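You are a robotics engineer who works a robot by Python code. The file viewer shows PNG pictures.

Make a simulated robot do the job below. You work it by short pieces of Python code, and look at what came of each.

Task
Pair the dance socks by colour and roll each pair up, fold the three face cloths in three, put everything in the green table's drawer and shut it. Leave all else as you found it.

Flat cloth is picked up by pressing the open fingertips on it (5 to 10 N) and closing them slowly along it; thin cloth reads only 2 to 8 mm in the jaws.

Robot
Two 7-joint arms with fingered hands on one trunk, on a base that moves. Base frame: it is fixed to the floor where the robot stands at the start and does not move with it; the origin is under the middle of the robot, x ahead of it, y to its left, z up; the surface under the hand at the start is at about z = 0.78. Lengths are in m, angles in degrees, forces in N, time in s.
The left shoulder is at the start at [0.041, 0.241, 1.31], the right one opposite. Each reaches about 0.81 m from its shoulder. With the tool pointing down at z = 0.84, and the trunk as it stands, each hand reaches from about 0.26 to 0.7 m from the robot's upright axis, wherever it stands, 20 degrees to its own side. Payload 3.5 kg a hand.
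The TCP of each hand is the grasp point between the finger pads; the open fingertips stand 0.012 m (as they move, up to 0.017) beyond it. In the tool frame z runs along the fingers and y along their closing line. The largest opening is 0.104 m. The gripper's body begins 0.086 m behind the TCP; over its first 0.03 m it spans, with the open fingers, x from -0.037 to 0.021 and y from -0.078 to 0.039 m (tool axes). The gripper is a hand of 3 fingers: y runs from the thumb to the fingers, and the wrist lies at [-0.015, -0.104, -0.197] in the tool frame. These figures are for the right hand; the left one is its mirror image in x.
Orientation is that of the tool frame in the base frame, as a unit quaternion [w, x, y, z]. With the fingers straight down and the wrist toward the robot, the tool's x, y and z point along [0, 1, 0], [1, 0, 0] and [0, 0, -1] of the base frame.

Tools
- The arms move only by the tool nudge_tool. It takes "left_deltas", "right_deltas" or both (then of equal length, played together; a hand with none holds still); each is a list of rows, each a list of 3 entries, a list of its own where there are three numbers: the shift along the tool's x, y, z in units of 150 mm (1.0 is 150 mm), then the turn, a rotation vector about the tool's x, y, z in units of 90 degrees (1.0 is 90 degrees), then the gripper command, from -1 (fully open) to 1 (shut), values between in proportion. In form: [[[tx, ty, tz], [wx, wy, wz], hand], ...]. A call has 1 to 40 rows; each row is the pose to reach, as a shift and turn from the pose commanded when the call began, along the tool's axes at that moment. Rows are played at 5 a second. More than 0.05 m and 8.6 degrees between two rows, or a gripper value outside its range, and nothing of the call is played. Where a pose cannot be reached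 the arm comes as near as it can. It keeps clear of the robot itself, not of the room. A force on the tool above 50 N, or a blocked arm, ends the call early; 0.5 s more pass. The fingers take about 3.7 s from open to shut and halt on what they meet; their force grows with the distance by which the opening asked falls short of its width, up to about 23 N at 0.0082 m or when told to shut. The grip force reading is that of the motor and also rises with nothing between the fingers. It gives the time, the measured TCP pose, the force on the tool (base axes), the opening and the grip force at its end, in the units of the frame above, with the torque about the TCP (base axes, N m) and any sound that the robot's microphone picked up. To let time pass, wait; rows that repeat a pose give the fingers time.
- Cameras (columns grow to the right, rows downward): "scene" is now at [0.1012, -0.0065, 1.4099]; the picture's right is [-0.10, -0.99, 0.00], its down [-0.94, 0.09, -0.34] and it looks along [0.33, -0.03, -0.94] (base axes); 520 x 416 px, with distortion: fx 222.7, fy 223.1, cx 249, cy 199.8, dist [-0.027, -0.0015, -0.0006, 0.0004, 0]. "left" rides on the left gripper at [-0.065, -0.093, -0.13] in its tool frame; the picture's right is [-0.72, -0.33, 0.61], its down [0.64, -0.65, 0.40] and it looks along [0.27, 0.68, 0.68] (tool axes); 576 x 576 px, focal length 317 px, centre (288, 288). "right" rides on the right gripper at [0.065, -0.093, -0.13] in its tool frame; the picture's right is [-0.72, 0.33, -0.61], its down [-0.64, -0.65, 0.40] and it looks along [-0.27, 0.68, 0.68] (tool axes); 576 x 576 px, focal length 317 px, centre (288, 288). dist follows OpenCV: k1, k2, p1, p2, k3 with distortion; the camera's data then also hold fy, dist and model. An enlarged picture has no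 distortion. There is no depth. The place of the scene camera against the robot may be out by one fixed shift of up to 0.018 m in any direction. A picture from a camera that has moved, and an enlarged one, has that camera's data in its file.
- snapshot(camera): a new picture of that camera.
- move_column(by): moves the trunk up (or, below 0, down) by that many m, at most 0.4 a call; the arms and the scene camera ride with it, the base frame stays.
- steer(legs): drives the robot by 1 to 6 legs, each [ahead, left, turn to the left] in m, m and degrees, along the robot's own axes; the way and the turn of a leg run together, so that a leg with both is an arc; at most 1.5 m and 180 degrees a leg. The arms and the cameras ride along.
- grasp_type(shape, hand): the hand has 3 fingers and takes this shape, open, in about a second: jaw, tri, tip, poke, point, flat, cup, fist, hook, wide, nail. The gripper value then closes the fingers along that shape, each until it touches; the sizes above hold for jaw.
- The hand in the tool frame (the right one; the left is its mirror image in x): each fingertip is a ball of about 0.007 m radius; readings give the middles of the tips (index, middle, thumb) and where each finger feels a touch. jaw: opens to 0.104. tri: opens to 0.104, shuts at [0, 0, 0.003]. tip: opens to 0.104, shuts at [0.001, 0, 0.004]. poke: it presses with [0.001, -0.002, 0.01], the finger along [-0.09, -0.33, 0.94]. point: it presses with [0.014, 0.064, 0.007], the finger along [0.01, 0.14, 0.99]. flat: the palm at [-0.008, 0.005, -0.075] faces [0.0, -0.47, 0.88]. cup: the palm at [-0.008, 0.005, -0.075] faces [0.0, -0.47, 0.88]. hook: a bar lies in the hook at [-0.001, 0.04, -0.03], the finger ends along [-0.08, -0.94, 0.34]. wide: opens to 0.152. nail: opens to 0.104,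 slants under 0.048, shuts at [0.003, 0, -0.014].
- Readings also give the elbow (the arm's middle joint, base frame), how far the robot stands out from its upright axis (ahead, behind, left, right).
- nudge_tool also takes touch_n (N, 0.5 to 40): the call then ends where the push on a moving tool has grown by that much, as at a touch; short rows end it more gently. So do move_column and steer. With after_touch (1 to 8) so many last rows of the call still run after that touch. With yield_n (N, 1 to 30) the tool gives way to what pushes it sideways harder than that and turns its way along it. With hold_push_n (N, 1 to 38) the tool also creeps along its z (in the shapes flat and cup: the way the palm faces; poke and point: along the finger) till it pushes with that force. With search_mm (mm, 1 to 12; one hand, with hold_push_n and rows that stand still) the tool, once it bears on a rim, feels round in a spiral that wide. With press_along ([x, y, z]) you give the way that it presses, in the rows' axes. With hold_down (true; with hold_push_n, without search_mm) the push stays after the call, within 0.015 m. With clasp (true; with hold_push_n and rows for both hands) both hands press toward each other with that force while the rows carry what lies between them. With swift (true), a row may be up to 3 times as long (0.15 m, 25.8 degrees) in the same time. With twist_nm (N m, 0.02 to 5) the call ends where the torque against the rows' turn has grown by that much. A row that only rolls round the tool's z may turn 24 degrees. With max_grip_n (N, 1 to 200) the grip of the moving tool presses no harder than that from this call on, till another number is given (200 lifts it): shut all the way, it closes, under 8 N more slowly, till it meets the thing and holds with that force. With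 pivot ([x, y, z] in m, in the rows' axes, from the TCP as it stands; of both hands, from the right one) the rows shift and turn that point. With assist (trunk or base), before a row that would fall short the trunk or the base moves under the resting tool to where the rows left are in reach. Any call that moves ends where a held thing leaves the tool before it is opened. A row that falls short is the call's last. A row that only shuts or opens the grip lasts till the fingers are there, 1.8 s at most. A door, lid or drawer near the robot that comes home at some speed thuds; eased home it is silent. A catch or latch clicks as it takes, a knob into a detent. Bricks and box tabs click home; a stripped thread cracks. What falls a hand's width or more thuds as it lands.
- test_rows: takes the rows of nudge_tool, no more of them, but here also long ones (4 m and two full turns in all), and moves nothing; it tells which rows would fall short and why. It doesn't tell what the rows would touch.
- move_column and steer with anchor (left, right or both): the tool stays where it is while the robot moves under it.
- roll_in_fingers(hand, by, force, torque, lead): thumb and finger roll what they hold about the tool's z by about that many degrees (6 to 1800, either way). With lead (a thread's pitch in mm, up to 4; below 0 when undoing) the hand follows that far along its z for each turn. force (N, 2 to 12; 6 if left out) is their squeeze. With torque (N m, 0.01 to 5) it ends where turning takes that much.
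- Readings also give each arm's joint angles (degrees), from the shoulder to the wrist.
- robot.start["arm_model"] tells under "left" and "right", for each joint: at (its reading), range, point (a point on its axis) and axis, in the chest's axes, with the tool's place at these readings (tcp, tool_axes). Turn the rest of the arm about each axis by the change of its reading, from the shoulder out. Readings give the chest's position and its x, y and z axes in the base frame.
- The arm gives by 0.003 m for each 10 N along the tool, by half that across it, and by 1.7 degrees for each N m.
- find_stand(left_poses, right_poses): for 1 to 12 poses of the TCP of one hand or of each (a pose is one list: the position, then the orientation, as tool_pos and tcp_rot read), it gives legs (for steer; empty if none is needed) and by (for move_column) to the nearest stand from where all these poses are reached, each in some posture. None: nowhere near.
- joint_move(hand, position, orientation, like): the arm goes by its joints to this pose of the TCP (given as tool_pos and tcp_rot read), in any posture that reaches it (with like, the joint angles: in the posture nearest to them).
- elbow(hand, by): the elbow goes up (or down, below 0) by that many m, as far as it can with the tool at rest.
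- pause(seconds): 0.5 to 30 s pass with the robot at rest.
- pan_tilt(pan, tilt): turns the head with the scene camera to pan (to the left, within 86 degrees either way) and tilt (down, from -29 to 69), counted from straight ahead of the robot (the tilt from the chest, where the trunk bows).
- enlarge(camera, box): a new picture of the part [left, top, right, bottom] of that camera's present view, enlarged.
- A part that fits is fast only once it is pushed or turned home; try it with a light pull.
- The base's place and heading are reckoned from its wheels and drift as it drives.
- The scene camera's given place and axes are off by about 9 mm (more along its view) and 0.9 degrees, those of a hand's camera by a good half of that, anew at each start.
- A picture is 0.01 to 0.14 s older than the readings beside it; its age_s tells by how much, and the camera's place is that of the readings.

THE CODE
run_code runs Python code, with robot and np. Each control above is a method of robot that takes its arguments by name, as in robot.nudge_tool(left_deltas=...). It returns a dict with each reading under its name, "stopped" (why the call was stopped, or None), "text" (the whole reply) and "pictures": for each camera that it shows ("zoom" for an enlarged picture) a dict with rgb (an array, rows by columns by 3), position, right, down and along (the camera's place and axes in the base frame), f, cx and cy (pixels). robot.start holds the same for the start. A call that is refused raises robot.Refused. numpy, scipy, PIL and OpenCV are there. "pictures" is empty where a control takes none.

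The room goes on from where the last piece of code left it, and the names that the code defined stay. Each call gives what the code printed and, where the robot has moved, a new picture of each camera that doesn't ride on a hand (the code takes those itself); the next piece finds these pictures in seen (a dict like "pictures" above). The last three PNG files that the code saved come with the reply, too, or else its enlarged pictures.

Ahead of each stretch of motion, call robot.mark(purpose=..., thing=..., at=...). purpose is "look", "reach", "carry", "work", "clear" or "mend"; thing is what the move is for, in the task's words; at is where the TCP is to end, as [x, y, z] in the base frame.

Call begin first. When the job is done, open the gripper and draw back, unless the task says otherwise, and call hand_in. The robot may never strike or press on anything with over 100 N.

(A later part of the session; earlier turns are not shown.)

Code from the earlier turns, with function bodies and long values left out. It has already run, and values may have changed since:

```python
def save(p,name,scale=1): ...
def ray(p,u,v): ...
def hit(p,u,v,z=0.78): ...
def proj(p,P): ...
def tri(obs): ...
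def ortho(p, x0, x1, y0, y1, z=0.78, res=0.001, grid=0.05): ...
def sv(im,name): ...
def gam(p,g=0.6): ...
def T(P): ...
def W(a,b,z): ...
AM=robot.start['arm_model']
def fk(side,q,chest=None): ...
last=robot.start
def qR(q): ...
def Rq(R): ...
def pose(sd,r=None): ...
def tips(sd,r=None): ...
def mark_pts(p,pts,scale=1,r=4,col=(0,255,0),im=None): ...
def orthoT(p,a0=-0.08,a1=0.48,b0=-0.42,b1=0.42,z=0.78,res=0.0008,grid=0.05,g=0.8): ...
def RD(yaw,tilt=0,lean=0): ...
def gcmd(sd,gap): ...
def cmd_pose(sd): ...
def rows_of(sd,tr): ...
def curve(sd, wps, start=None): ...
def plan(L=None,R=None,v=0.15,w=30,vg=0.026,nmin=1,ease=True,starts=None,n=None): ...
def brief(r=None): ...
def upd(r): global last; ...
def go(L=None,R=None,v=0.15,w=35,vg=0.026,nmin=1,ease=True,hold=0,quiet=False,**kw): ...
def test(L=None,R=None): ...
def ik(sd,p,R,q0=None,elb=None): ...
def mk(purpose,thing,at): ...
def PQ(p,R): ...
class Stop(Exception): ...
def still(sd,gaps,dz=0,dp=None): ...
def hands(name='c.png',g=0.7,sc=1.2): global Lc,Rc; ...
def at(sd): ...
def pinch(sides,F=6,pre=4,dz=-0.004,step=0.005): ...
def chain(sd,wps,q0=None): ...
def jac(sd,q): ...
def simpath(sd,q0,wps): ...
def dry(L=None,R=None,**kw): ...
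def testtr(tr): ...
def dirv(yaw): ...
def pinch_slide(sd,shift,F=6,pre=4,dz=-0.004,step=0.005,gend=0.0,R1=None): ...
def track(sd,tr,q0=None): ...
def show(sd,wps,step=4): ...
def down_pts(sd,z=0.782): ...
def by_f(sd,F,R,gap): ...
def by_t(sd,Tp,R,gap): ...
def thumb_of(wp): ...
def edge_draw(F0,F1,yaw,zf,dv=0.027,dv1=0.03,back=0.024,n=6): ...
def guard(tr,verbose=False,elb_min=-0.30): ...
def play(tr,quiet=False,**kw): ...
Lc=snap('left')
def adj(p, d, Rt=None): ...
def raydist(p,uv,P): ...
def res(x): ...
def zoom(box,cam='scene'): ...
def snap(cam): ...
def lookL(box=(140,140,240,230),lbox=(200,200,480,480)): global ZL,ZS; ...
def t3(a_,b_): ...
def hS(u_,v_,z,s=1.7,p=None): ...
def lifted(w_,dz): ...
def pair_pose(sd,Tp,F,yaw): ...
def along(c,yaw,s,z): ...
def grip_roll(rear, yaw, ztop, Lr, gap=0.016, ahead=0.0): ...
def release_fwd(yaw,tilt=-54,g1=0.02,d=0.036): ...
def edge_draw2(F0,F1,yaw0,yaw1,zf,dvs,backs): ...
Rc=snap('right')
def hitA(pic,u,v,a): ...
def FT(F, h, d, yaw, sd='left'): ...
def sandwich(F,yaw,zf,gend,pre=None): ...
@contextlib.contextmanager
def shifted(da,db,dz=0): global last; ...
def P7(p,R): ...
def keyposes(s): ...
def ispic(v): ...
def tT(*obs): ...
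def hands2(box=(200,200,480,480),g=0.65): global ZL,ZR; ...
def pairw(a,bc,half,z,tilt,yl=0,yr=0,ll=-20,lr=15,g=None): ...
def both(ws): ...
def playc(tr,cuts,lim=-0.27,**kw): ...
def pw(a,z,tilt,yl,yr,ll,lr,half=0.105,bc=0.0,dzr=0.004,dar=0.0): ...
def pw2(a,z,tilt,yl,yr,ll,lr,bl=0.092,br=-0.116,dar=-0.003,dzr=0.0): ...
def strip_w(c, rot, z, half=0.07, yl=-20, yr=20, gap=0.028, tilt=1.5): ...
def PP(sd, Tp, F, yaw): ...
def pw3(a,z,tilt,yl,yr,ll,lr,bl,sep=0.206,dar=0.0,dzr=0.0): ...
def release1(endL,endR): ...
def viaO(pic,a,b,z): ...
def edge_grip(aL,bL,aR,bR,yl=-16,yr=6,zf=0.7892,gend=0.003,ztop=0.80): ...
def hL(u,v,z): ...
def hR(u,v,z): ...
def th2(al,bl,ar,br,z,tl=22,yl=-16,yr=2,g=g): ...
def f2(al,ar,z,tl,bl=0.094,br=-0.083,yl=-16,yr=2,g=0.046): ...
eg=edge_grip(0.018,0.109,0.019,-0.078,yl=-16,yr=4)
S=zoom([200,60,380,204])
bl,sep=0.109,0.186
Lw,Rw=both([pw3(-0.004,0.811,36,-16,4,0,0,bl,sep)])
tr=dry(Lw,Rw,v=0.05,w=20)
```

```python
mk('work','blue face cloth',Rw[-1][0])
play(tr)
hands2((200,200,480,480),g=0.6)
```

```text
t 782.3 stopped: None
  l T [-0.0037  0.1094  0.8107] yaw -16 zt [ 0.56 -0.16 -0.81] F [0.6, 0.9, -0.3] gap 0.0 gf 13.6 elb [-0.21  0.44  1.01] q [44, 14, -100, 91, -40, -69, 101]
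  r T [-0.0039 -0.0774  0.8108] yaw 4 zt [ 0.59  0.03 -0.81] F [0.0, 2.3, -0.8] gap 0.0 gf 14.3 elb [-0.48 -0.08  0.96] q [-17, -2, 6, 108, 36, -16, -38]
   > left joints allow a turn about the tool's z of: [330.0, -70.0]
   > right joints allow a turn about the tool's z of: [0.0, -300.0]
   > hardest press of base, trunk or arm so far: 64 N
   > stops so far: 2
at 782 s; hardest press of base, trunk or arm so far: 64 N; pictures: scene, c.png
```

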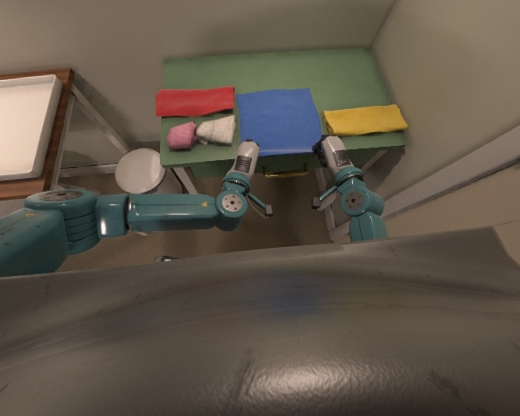

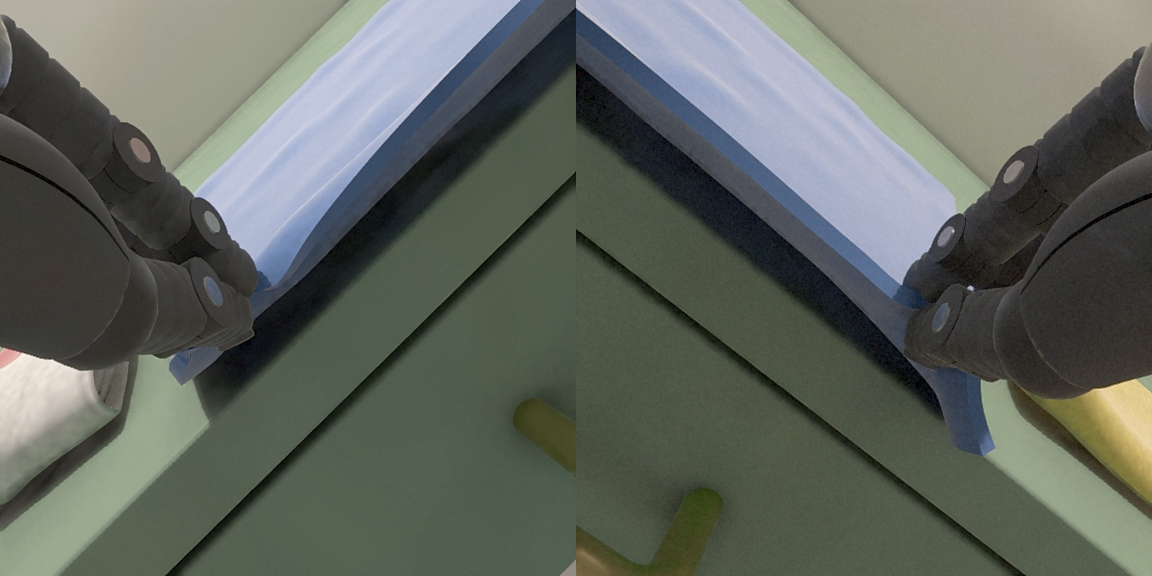

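```python
Lw,Rw=both([pw3(0.02,0.841,26,-16,4,0,0,bl,sep),pw3(0.06,0.854,14,-16,4,0,0,bl,sep),pw3(0.099,0.838,1,-16,4,0,0,bl,sep),pw3(0.122,0.809,-8,-16,4,0,0,bl,sep)])
tr=dry(Lw,Rw,v=0.07,w=22);testtr(tr)
print([ (x[0].round().astype(int).tolist(),x[1][1].round(3)) for x in track('right',tr['right'])][::2])
```

```text
left n 13 elbow b 0.34..0.44 zmin 1.01 wrist amax 0.05 bmin 0.14 zmin 0.92 cam zmin 0.873 err 0.000 qmin [ 45  -6 -99  43 -37 -69  45] qmax [ 66  15 -84  96  42 -52  99]
right n 13 elbow b -0.06..-0.02 zmin 0.95 wrist amax 0.05 bmin -0.11 zmin 0.92 cam zmin 0.872 err 0.000 qmin [-16 -14   8  76  -7 -73 -37] qmax [ 33  -5  16 115  33 -21 -18]
every row is in reach
[([-16, -5, 8, 110, 33, -21, -37], np.float64(-0.064)), ([-9, -12, 13, 115, 22, -39, -33], np.float64(-0.031)), ([1, -14, 15, 114, 11, -53, -28], np.float64(-0.018)), ([11, -14, 15, 109, 4, -64, -25], np.float64(-0.019)), ([20, -13, 16, 98, -2, -70, -22], np.float64(-0.026)), ([28, -11, 16, 86, -6, -73, -19], np.float64(-0.035)), ([33, -10, 16, 76, -7, -72, -18], np.float64(-0.043))]
at 782 s; hardest press of base, trunk or arm so far: 64 N; pictures: scene
```

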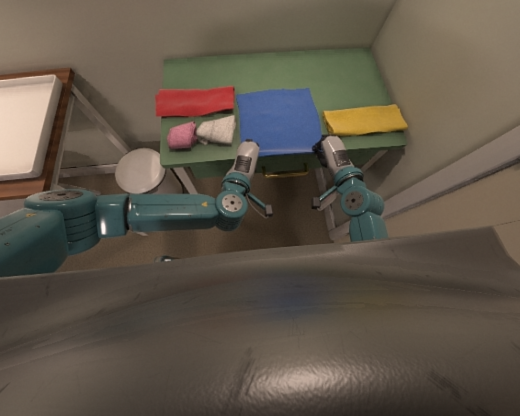

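```python
mk('work','blue face cloth',Rw[-1][0])
play(tr)
S=zoom([200,60,380,204]);sv(orthoT(S,-0.08,0.30,-0.24,0.26,res=0.0005),'b.png');hands()
```

```text
t 786.2 stopped: None
  l T [0.1214 0.1096 0.8092] yaw -16 zt [-0.14  0.04 -0.99] F [-0.9, -0.1, 1.5] gap 0.0 gf 13.8 elb [-0.13  0.34  1.1 ] q [65, -6, -82, 43, 41, -53, 44]
  r T [ 0.1218 -0.0773  0.8096] yaw 4 zt [-0.13 -0.   -0.99] F [0.0, 1.2, 0.6] gap 0.0 gf 14.6 elb [-0.23 -0.15  1.  ] q [33, 14, -16, 76, 16, -70, 9]
   > left joints allow a turn about the tool's z of: [30.0, -30.0]
   > right joints allow a turn about the tool's z of: [90.0, -60.0]
   > hardest press of base, trunk or arm so far: 64 N
   > stops so far: 2
at 786 s; hardest press of base, trunk or arm so far: 64 N; pictures: scene, b.png, c.png
```

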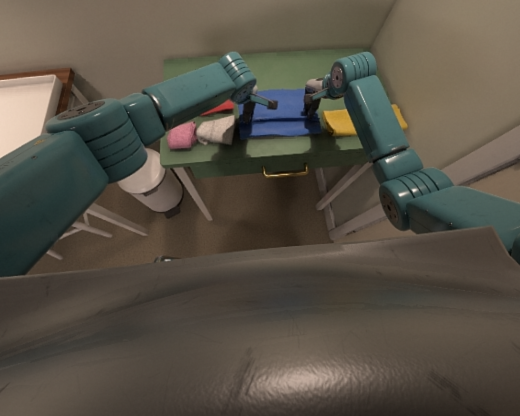

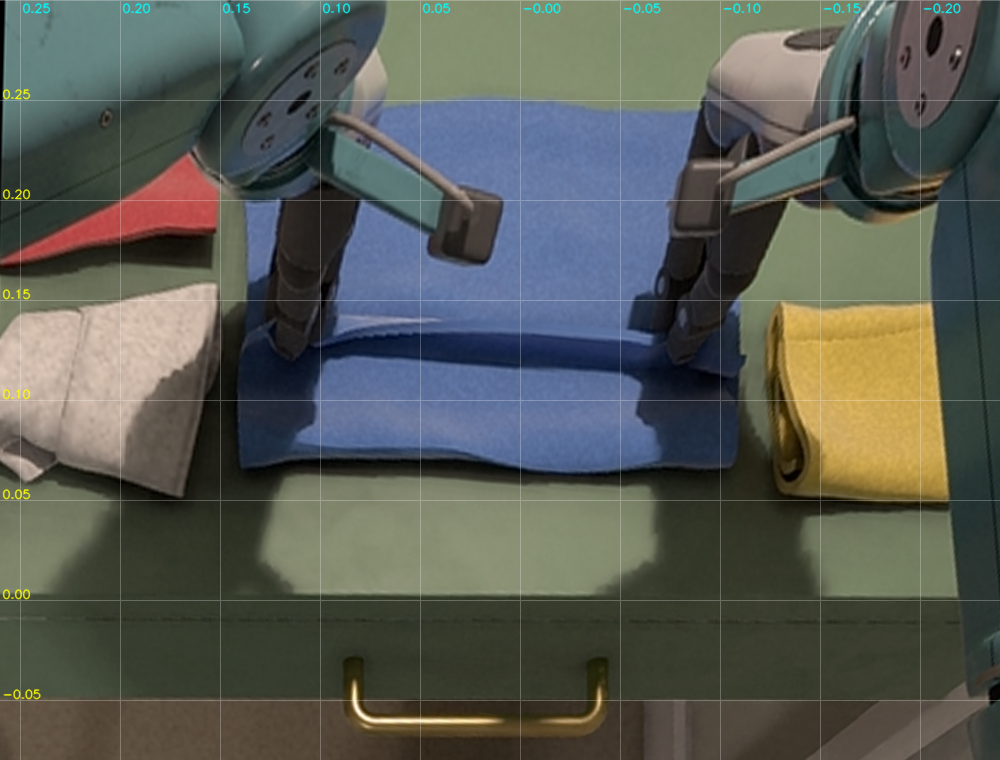

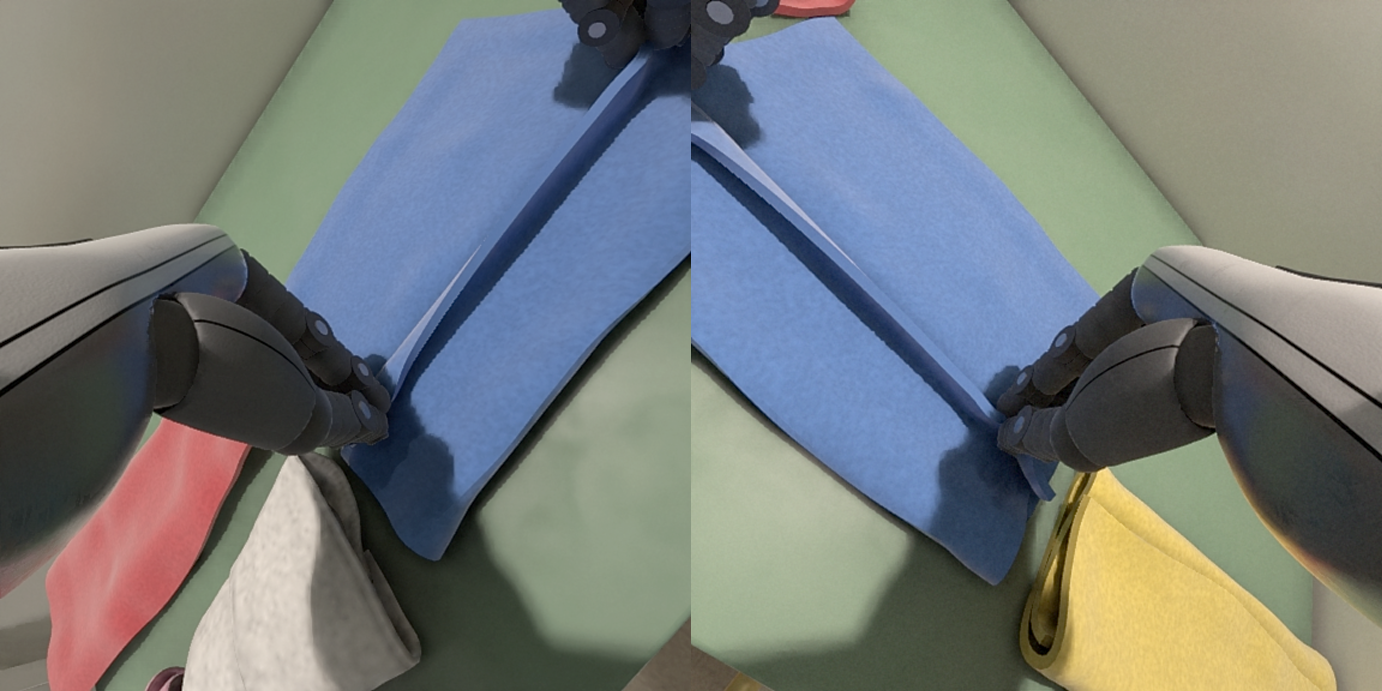

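```python
tl_,tr_=T(tips('left')[2]),T(tips('right')[2]);print(tl_,tr_)
def t2(a,z,tl,g,dar=0.0,yl=-16,yr=4,dbl=0,dbr=0): return by_t('left',W(a,tl_[1]+dbl,z),RD(yl,tl),g),by_t('right',W(a+dar,tr_[1]+dbr,z),RD(yr,tl),g)
Lw,Rw=both([t2(0.116,0.803,-2,0.016),t2(0.117,0.7965,8,0.032)])
tr=dry(Lw,Rw,v=0.05,w=20)
for sd in tr: tr[sd]+=[tr[sd][-1]]
mk('clear','blue face cloth',Rw[-1][0])
play(tr)
S=zoom([200,60,380,204]);sv(orthoT(S,-0.08,0.30,-0.24,0.26,res=0.0005),'b.png');hands()
```

```text
[0.11437519 0.11164531 0.80672556] [ 0.11350382 -0.07883051  0.80720288]
left n 8 elbow b 0.34..0.36 zmin 1.08 wrist amax 0.05 bmin 0.14 zmin 0.98 cam zmin 0.918 err 0.000 qmin [ 60  -6 -86  44  17 -52  45] qmax [ 65  -1 -82  53  40 -45  64]
right n 8 elbow b -0.15..-0.15 zmin 0.98 wrist amax 0.04 bmin -0.10 zmin 0.98 cam zmin 0.918 err 0.000 qmin [ 25  14 -16  76  11 -69   9] qmax [ 33  14 -15  80  15 -52  11]
t 788.3 stopped: None
  l T [0.1393 0.1052 0.8025] yaw -16 zt [ 0.14 -0.04 -0.99] F [0.2, 1.0, 1.9] gap 0.0319 gf 0.1 elb [-0.14  0.36  1.08] q [61, -1, -87, 53, 17, -44, 65]
  r T [ 0.1404 -0.0777  0.8025] yaw 4 zt [ 0.13  0.01 -0.99] F [-0.6, 0.7, 0.1] gap 0.0328 gf 0.0 elb [-0.26 -0.15  0.98] q [25, 14, -15, 80, 11, -52, 11]
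   > left joints allow a turn about the tool's z of: [30.0, -40.0]
   > right joints allow a turn about the tool's z of: [100.0, -80.0]
   > hardest press of base, trunk or arm so far: 64 N
   > stops so far: 2
at 788 s; hardest press of base, trunk or arm so far: 64 N; pictures: scene, b.png, c.png
```

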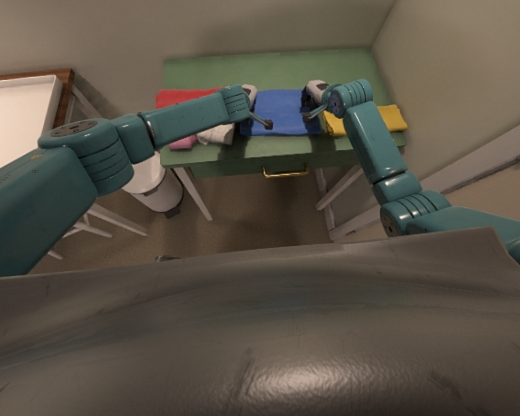

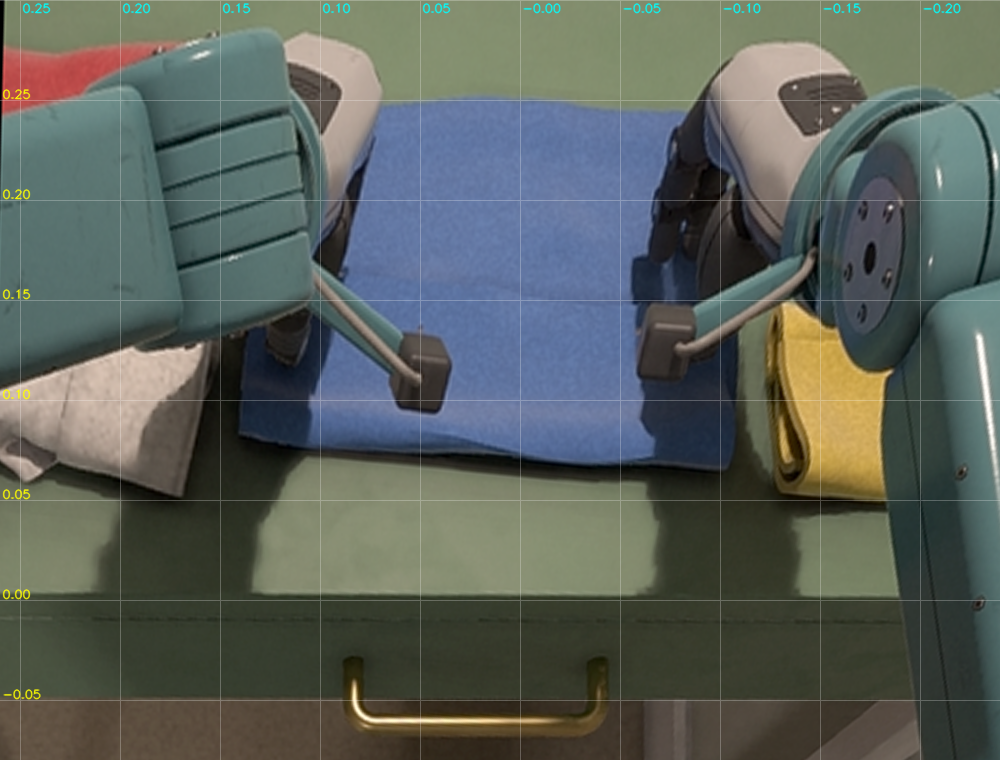

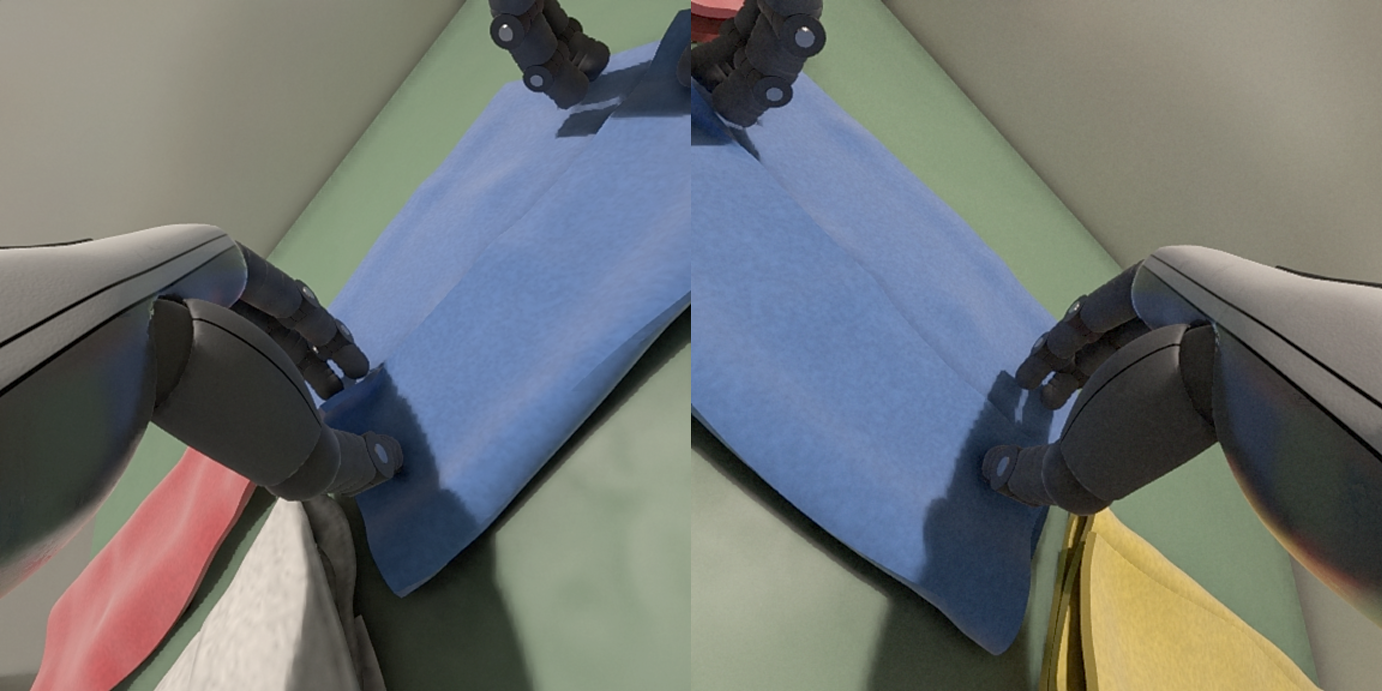

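```python
hands2((230,250,370,390),g=0.5)
Z=zoom((0,30,130,160),'right');save(gam(Z,0.5),'b.png',1.4)
```

```text
at 788 s; hardest press of base, trunk or arm so far: 64 N; pictures: c.png, b.png
```

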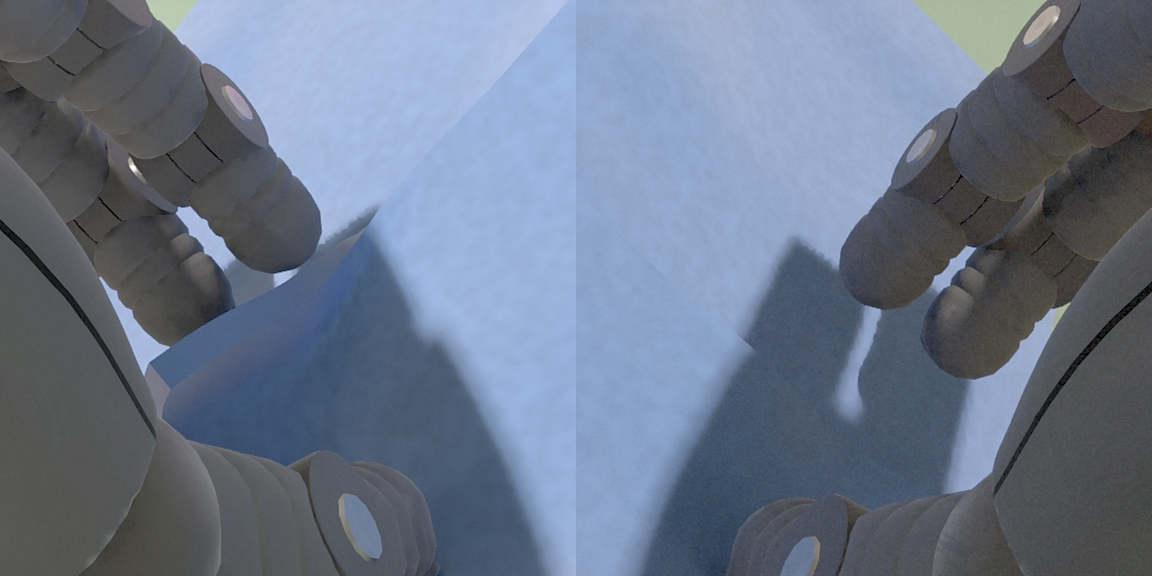

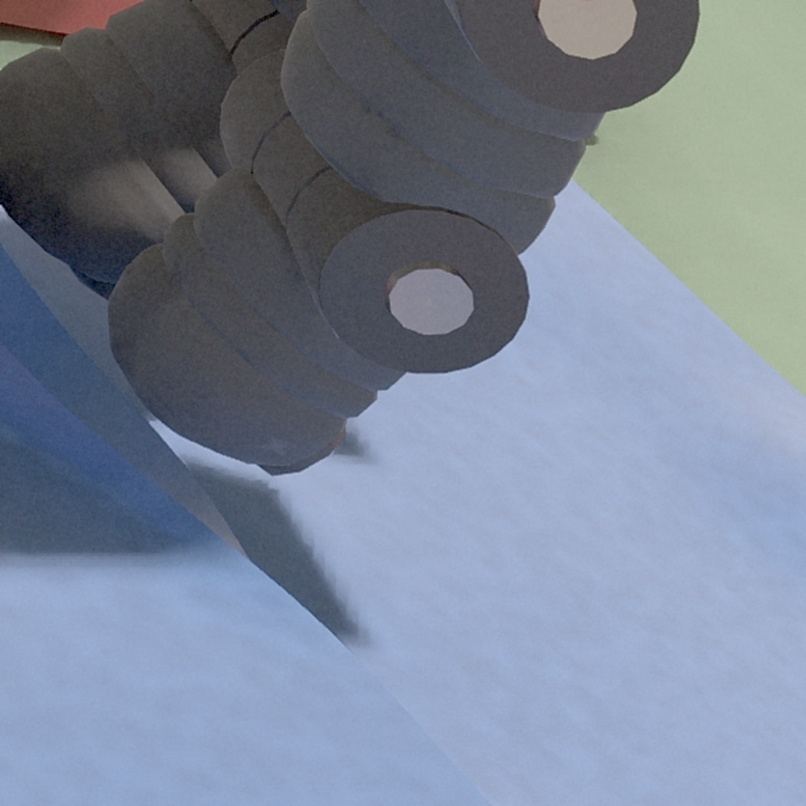

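```python
Lw,Rw=both([t2(0.115,0.7926,17,0.040,0.001),t2(0.075,0.7926,22,0.046,0.009),t2(0.032,0.7926,22,0.05,0.016)])
tr=dry(Lw,Rw,v=0.06,w=20)
mk('work','blue face cloth',Rw[-1][0])
play(tr)
S=zoom([200,60,380,204]);sv(orthoT(S,-0.08,0.30,-0.24,0.26,res=0.0005),'b.png');hands()
```

```text
left n 10 elbow b 0.37..0.42 zmin 1.03 wrist amax 0.01 bmin 0.16 zmin 0.95 cam zmin 0.893 err 0.000 qmin [ 49   0 -89  54 -16 -58  68] qmax [ 60  10 -87  81  14 -43  85]
right n 10 elbow b -0.16..-0.15 zmin 0.96 wrist amax 0.01 bmin -0.10 zmin 0.95 cam zmin 0.893 err 0.000 qmin [  4  14 -15  80   2 -49  11] qmax [ 24  15 -10  98  10 -36  14]
t 790.7 stopped: None
  l T [0.0616 0.1033 0.8091] yaw -16 zt [ 0.36 -0.11 -0.93] F [1.3, 0.6, 3.1] gap 0.0504 gf 0.1 elb [-0.18  0.42  1.03] q [50, 10, -90, 82, -15, -58, 86]
  r T [ 0.0782 -0.0756  0.8093] yaw 4 zt [ 0.38  0.03 -0.93] F [1.0, 1.2, 3.2] gap 0.0506 gf 0.1 elb [-0.37 -0.16  0.96] q [4, 15, -10, 99, 2, -36, 14]
   > left joints allow a turn about the tool's z of: [140.0, -60.0]
   > right joints allow a turn about the tool's z of: [20.0, -50.0]
   > hardest press of base, trunk or arm so far: 64 N
   > stops so far: 2
at 791 s; hardest press of base, trunk or arm so far: 64 N; pictures: scene, b.png, c.png
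```

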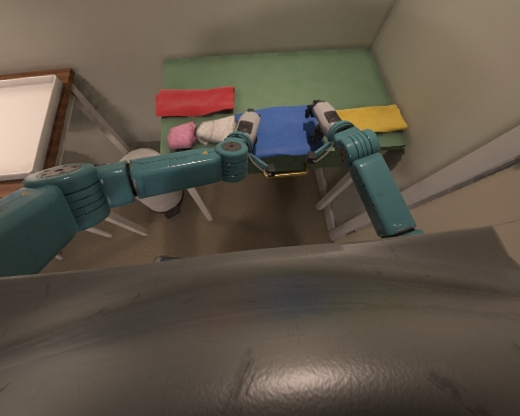

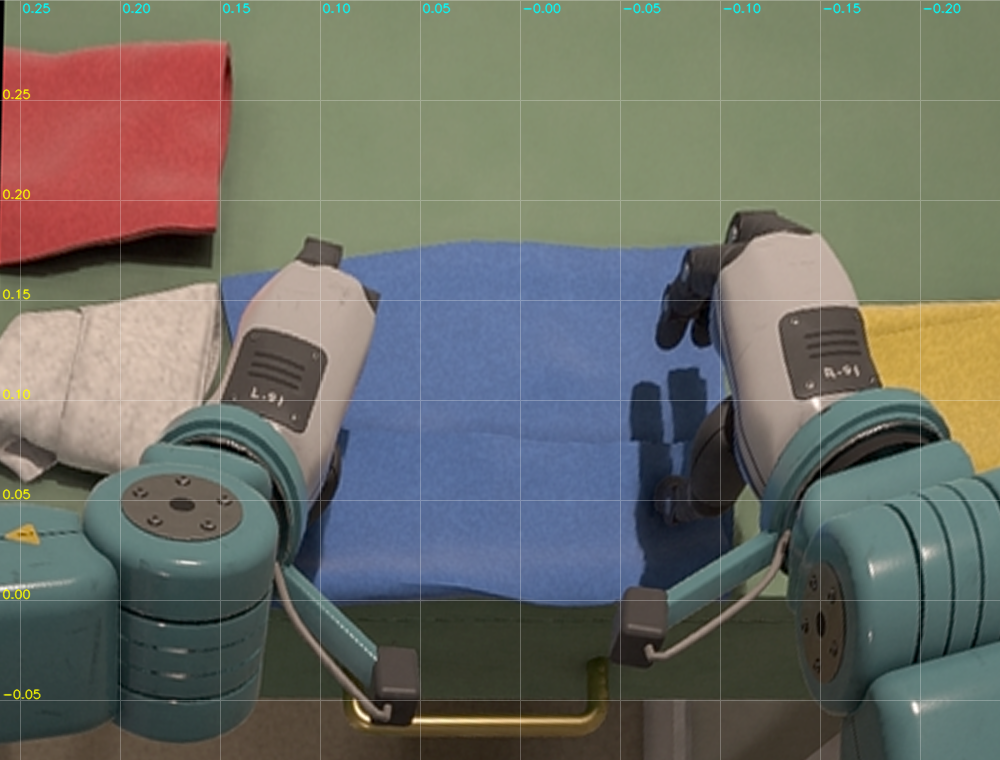

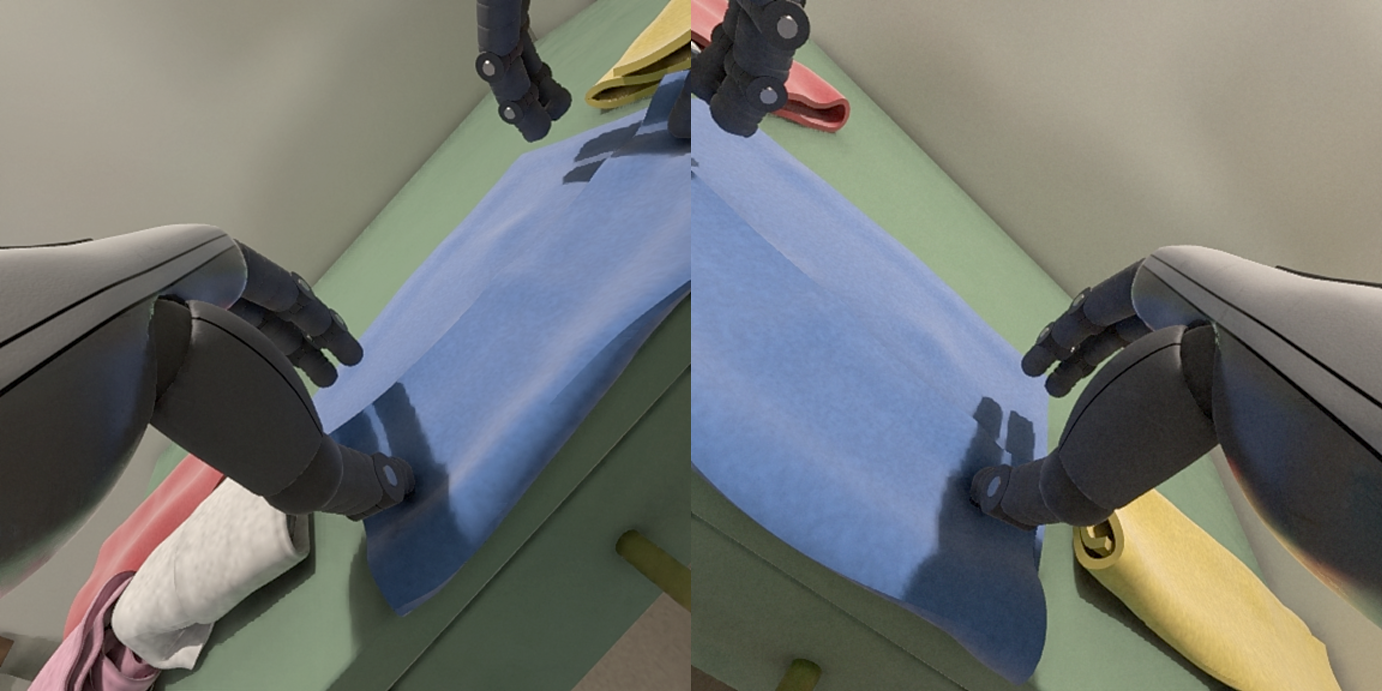

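```python
eg=edge_grip(0.028,0.107,0.028,-0.078,yl=-16,yr=4,zf=0.7930,gend=0.008,ztop=0.806)
pre=t2(0.026,0.812,22,0.052,0.012)
Lw=[pre[0]]+eg['left'];Rw=[pre[1]]+eg['right']
tr=dry(Lw[:4],Rw[:4],v=[0.06,0.09,0.06,0.03],w=25)
mk('reach','blue face cloth',eg['right'][-1][0])
playc(tr,[7],lim=-0.285)
hands()
```

```text
left n 12 elbow b 0.42..0.45 zmin 1.00 wrist amax -0.10 bmin 0.16 zmin 0.90 cam zmin 0.851 err 0.000 qmin [ 41  10 -95  83 -34 -68  84] qmax [ 51  15 -89  96 -14 -59  96]
right n 12 elbow b -0.16..-0.15 zmin 0.96 wrist amax -0.09 bmin -0.11 zmin 0.90 cam zmin 0.851 err 0.000 qmin [-14  12 -10 100  -5 -40  14] qmax [  4  16  -6 114   3 -20  16]
elbow -0.162 [-12, 15, -7, 114, -2, -34, 16]
elbow -0.147 [-14, 12, -6, 105, -5, -20, 16]
t 794.7 stopped: None
  l T [-0.0052  0.1133  0.78  ] yaw -16 zt [ 0.45 -0.13 -0.88] F [0.8, 1.5, 1.8] gap 0.0561 gf 0.0 elb [-0.22  0.44  1.  ] q [41, 13, -95, 87, -34, -64, 96]
  r T [-0.0059 -0.0776  0.7804] yaw 4 zt [ 0.47  0.04 -0.88] F [-0.2, 0.8, 1.5] gap 0.0556 gf 0.0 elb [-0.46 -0.15  0.96] q [-14, 12, -6, 105, -5, -20, 16]
   > left joints allow a turn about the tool's z of: [190.0, -60.0]
   > right joints allow a turn about the tool's z of: [10.0, -110.0]
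   > hardest press of base, trunk or arm so far: 64 N
   > stops so far: 2
at 795 s; hardest press of base, trunk or arm so far: 64 N; pictures: scene, c.png
```

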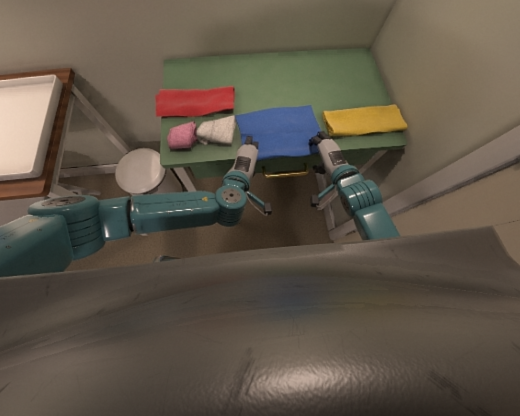

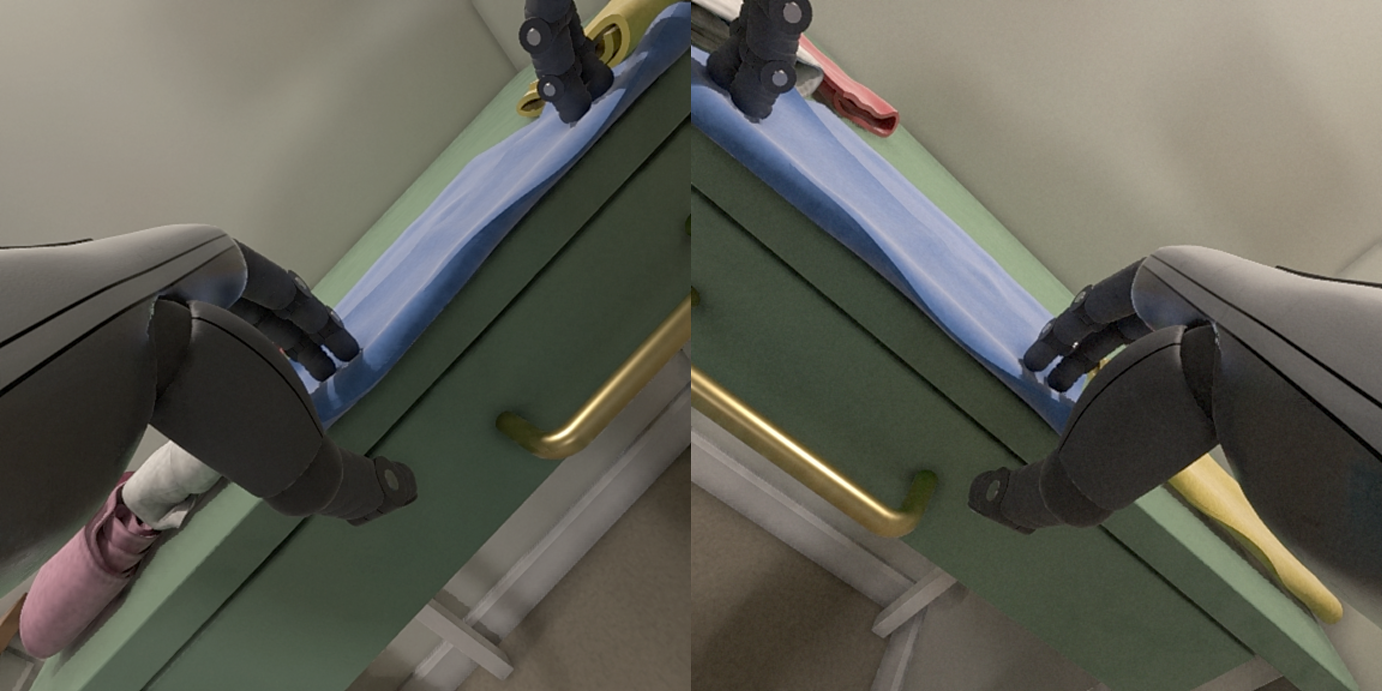

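```python
HL2,HR2=Lc,Rc
eg=edge_grip(0.028,0.107,0.028,-0.078,yl=-16,yr=4,zf=0.7922,gend=0.008,ztop=0.806)
tr=dry(eg['left'][3:],eg['right'][3:],v=[0.035,0.05,0.05,0.05],w=25)
for sd in tr: tr[sd]+=[tr[sd][-1]]*2
playc(tr,[6],lim=-0.285,max_grip_n=14)
S=zoom([200,60,380,204]);sv(orthoT(S,-0.08,0.30,-0.24,0.26,res=0.0005),'b.png')
hands2()
```

```text
left n 13 elbow b 0.42..0.44 zmin 0.99 wrist amax -0.19 bmin 0.18 zmin 0.84 cam zmin 0.803 err 0.000 qmin [  36   10 -101   76  -62  -70   98] qmax [ 40  13 -96  87 -37 -65 115]
right n 13 elbow b -0.14..-0.11 zmin 0.96 wrist amax -0.20 bmin -0.11 zmin 0.85 cam zmin 0.809 err 0.000 qmin [-19   5  -6  96  -9 -17  13] qmax [-15  11  -1 105  -6   9  16]
elbow -0.112 [-18, 5, -1, 97, -10, 7, 13]
elbow -0.118 [-18, 6, -2, 99, -9, 4, 14]
t 798.9 stopped: None
  l T [-0.0117  0.1074  0.7885] yaw -16 zt [ 0.69 -0.2  -0.69] F [0.5, 1.8, -0.6] gap 0.0086 gf 13.8 elb [-0.24  0.42  0.99] q [36, 10, -100, 78, -60, -70, 114]
  r T [-0.0123 -0.0758  0.7878] yaw 4 zt [ 0.67  0.05 -0.74] F [-0.6, 1.3, -0.5] gap 0.0126 gf 14.2 elb [-0.48 -0.12  0.96] q [-18, 6, -2, 99, -9, 4, 14]
   > left_mean force: [0.58, 2.18, -0.59]
   > right_mean force: [-0.57, 1.22, -0.25]
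   > left joints allow a turn about the tool's z of: [120.0, -60.0]
   > right joints allow a turn about the tool's z of: [10.0, -120.0]
   > hardest press of base, trunk or arm so far: 64 N
   > stops so far: 2
at 799 s; hardest press of base, trunk or arm so far: 64 N; pictures: scene, b.png, c.png
```

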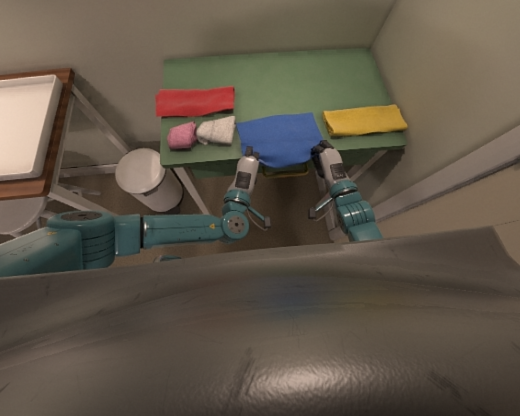

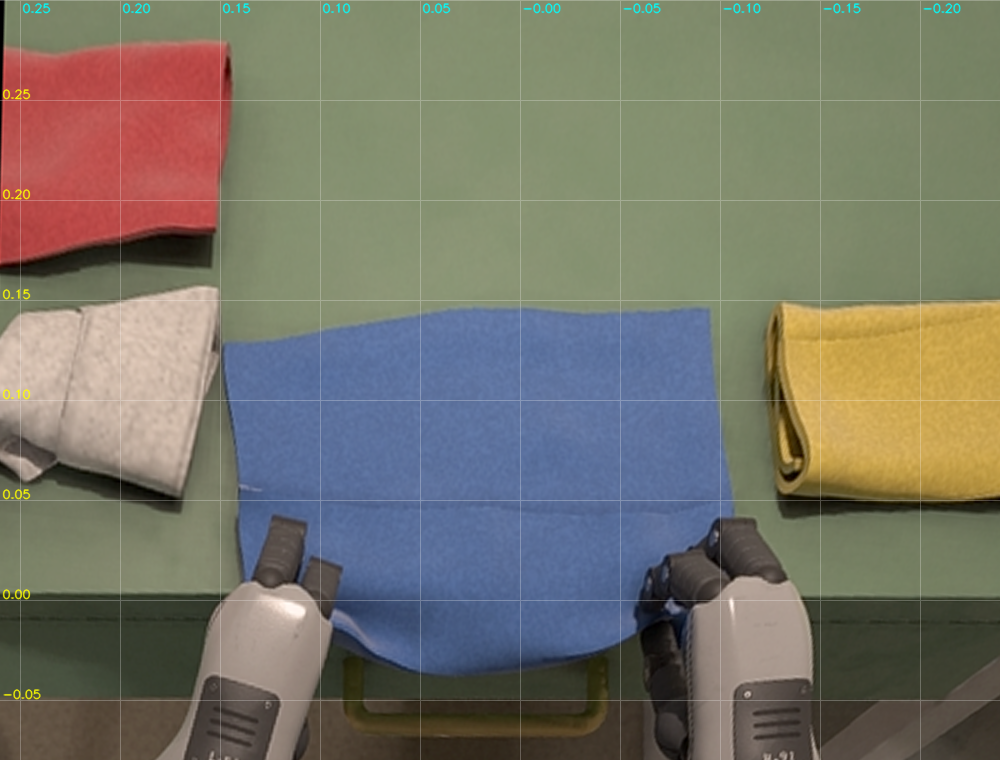

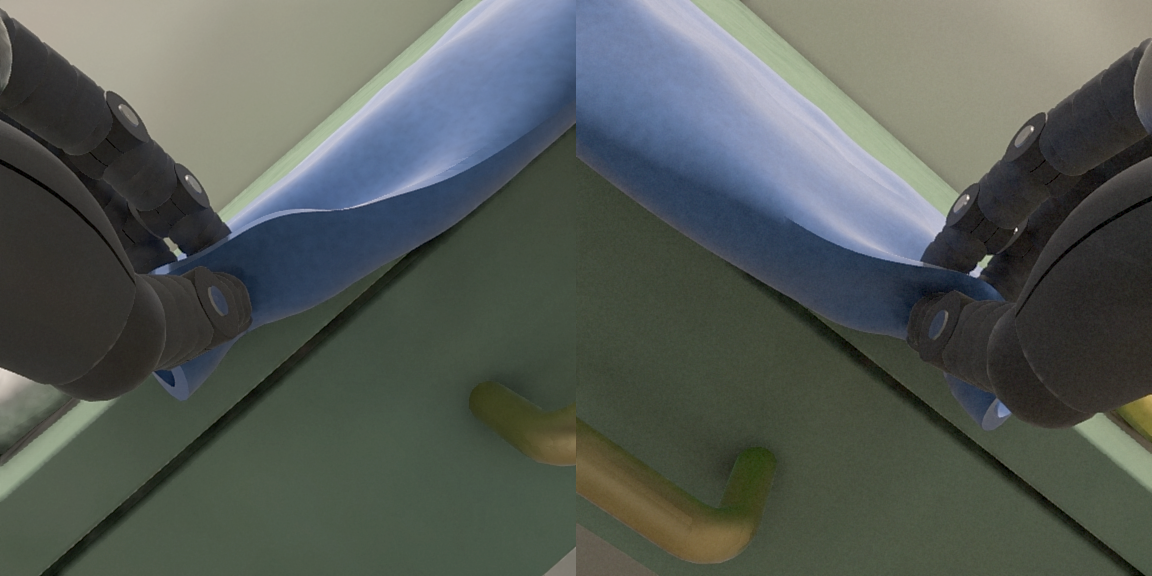

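```python
bl,sep=0.109,0.187
Lw,Rw=both([pw3(-0.006,0.812,36,-16,4,0,0,0.1075,0.184),pw3(0.016,0.838,26,-16,4,0,0,bl,sep),pw3(0.053,0.851,14,-16,4,0,0,bl+0.001,sep)])
tr=dry(Lw,Rw,v=0.06,w=20)
mk('work','blue face cloth',W(0.11,-0.077,0.813))
play(tr)
S=zoom([200,60,380,204]);sv(orthoT(S,-0.08,0.30,-0.24,0.26,res=0.0005),'b.png');hands()
```

```text
left n 10 elbow b 0.43..0.44 zmin 0.99 wrist amax -0.09 bmin 0.17 zmin 0.86 cam zmin 0.821 err 0.000 qmin [ 37  11 -99  81 -57 -69  75] qmax [ 55  15 -86  96   1 -66 111]
right n 10 elbow b -0.17..-0.12 zmin 0.96 wrist amax -0.09 bmin -0.11 zmin 0.87 cam zmin 0.829 err 0.000 qmin [-18   7 -10 101  -9 -58  14] qmax [  6  18  -2 115   7   1  16]
t 802.2 stopped: None
  l T [0.0528 0.1104 0.8503] yaw -16 zt [ 0.23 -0.06 -0.97] F [-0.1, 0.1, 0.3] gap 0.0065 gf 14.0 elb [-0.17  0.43  1.05] q [54, 12, -85, 91, 0, -66, 74]
  r T [ 0.0534 -0.0771  0.8513] yaw 4 zt [ 0.24  0.02 -0.97] F [0.1, 1.6, -0.5] gap 0.0071 gf 14.4 elb [-0.36 -0.18  0.96] q [6, 19, -12, 111, 7, -57, 16]
   > left joints allow a turn about the tool's z of: [60.0, -70.0]
   > right joints allow a turn about the tool's z of: [30.0, -220.0]
   > hardest press of base, trunk or arm so far: 64 N
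   > stops so far: 2
at 802 s; hardest press of base, trunk or arm so far: 64 N; pictures: scene, b.png, c.png
```

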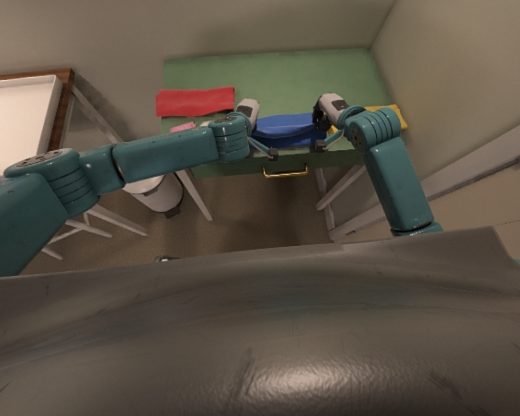

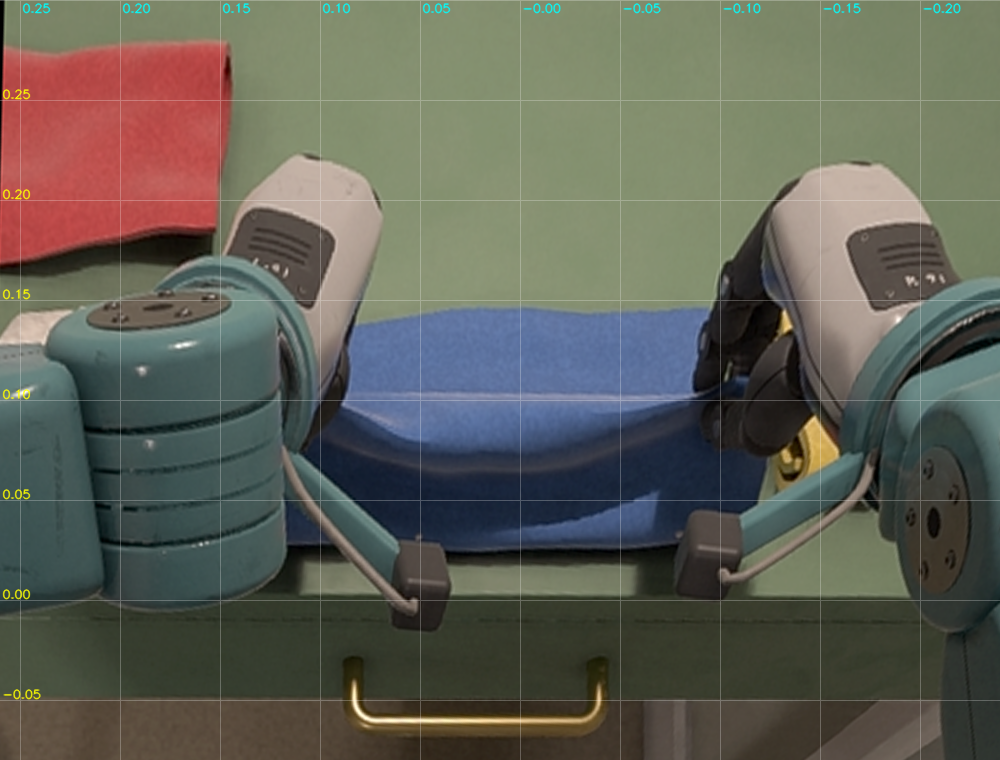

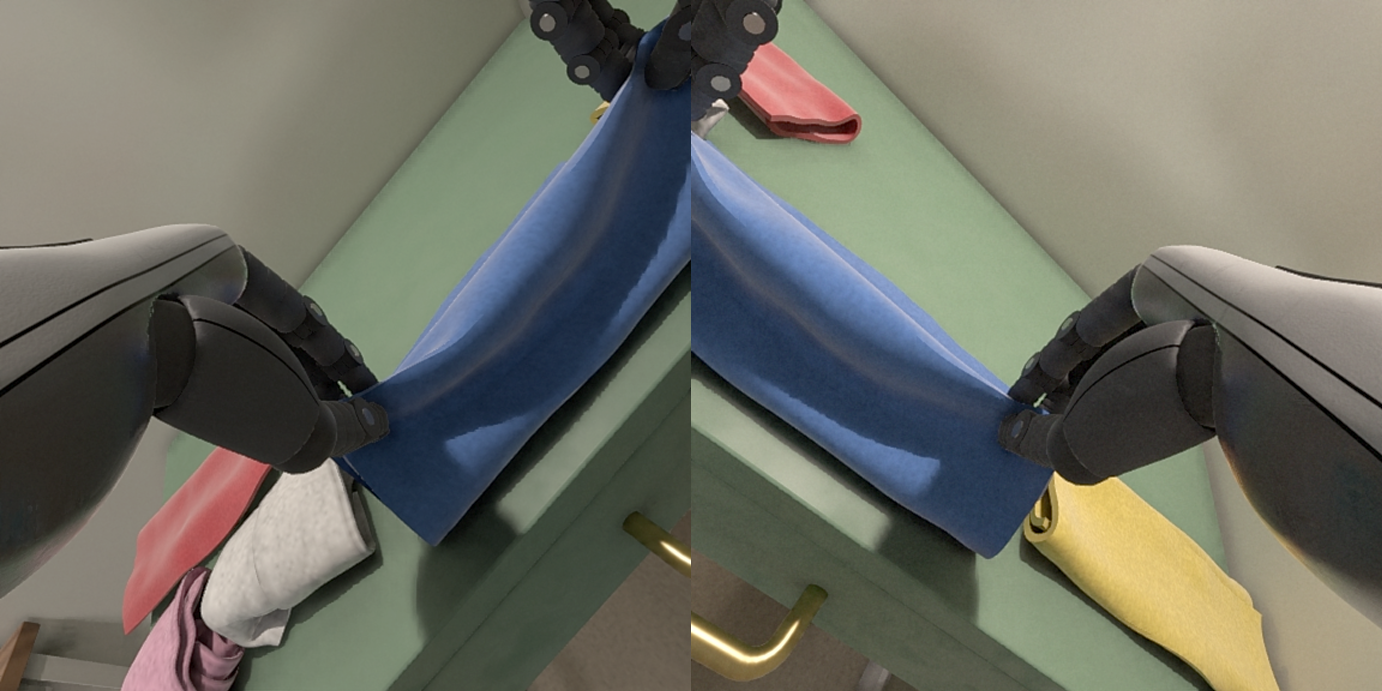

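```python
Lw,Rw=both([pw3(0.090,0.839,1,-16,4,0,0,0.111,0.186,dar=0.003),pw3(0.111,0.814,-8,-16,4,0,0,0.112,0.186,dar=0.006)])
tr=dry(Lw,Rw,v=0.06,w=20)
play(tr)
S=zoom([200,60,380,204]);sv(orthoT(S,-0.08,0.30,-0.24,0.26,res=0.0005),'b.png');hands()
```

```text
left n 8 elbow b 0.35..0.43 zmin 1.06 wrist amax 0.04 bmin 0.15 zmin 1.02 cam zmin 0.956 err 0.000 qmin [ 55  -3 -84  51   4 -66  46] qmax [ 63  11 -79  89  36 -57  72]
right n 8 elbow b -0.18..-0.15 zmin 0.96 wrist amax 0.04 bmin -0.10 zmin 1.02 cam zmin 0.956 err 0.000 qmin [  8  14 -17  78   8 -72  10] qmax [ 32  19 -12 109  15 -60  16]
t 804.4 stopped: None
  l T [0.1102 0.1122 0.8145] yaw -16 zt [-0.14  0.03 -0.99] F [0.1, -0.3, 1.4] gap 0.0063 gf 13.3 elb [-0.13  0.35  1.1 ] q [64, -3, -82, 51, 39, -56, 47]
  r T [ 0.1173 -0.074   0.8137] yaw 4 zt [-0.14 -0.01 -0.99] F [-0.1, 0.8, 0.3] gap 0.0065 gf 13.6 elb [-0.23 -0.15  1.  ] q [33, 14, -17, 78, 15, -72, 10]
   > left joints allow a turn about the tool's z of: [40.0, -40.0]
   > right joints allow a turn about the tool's z of: [90.0, -70.0]
   > hardest press of base, trunk or arm so far: 64 N
   > stops so far: 2
at 805 s; hardest press of base, trunk or arm so far: 64 N; pictures: scene, b.png, c.png
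```

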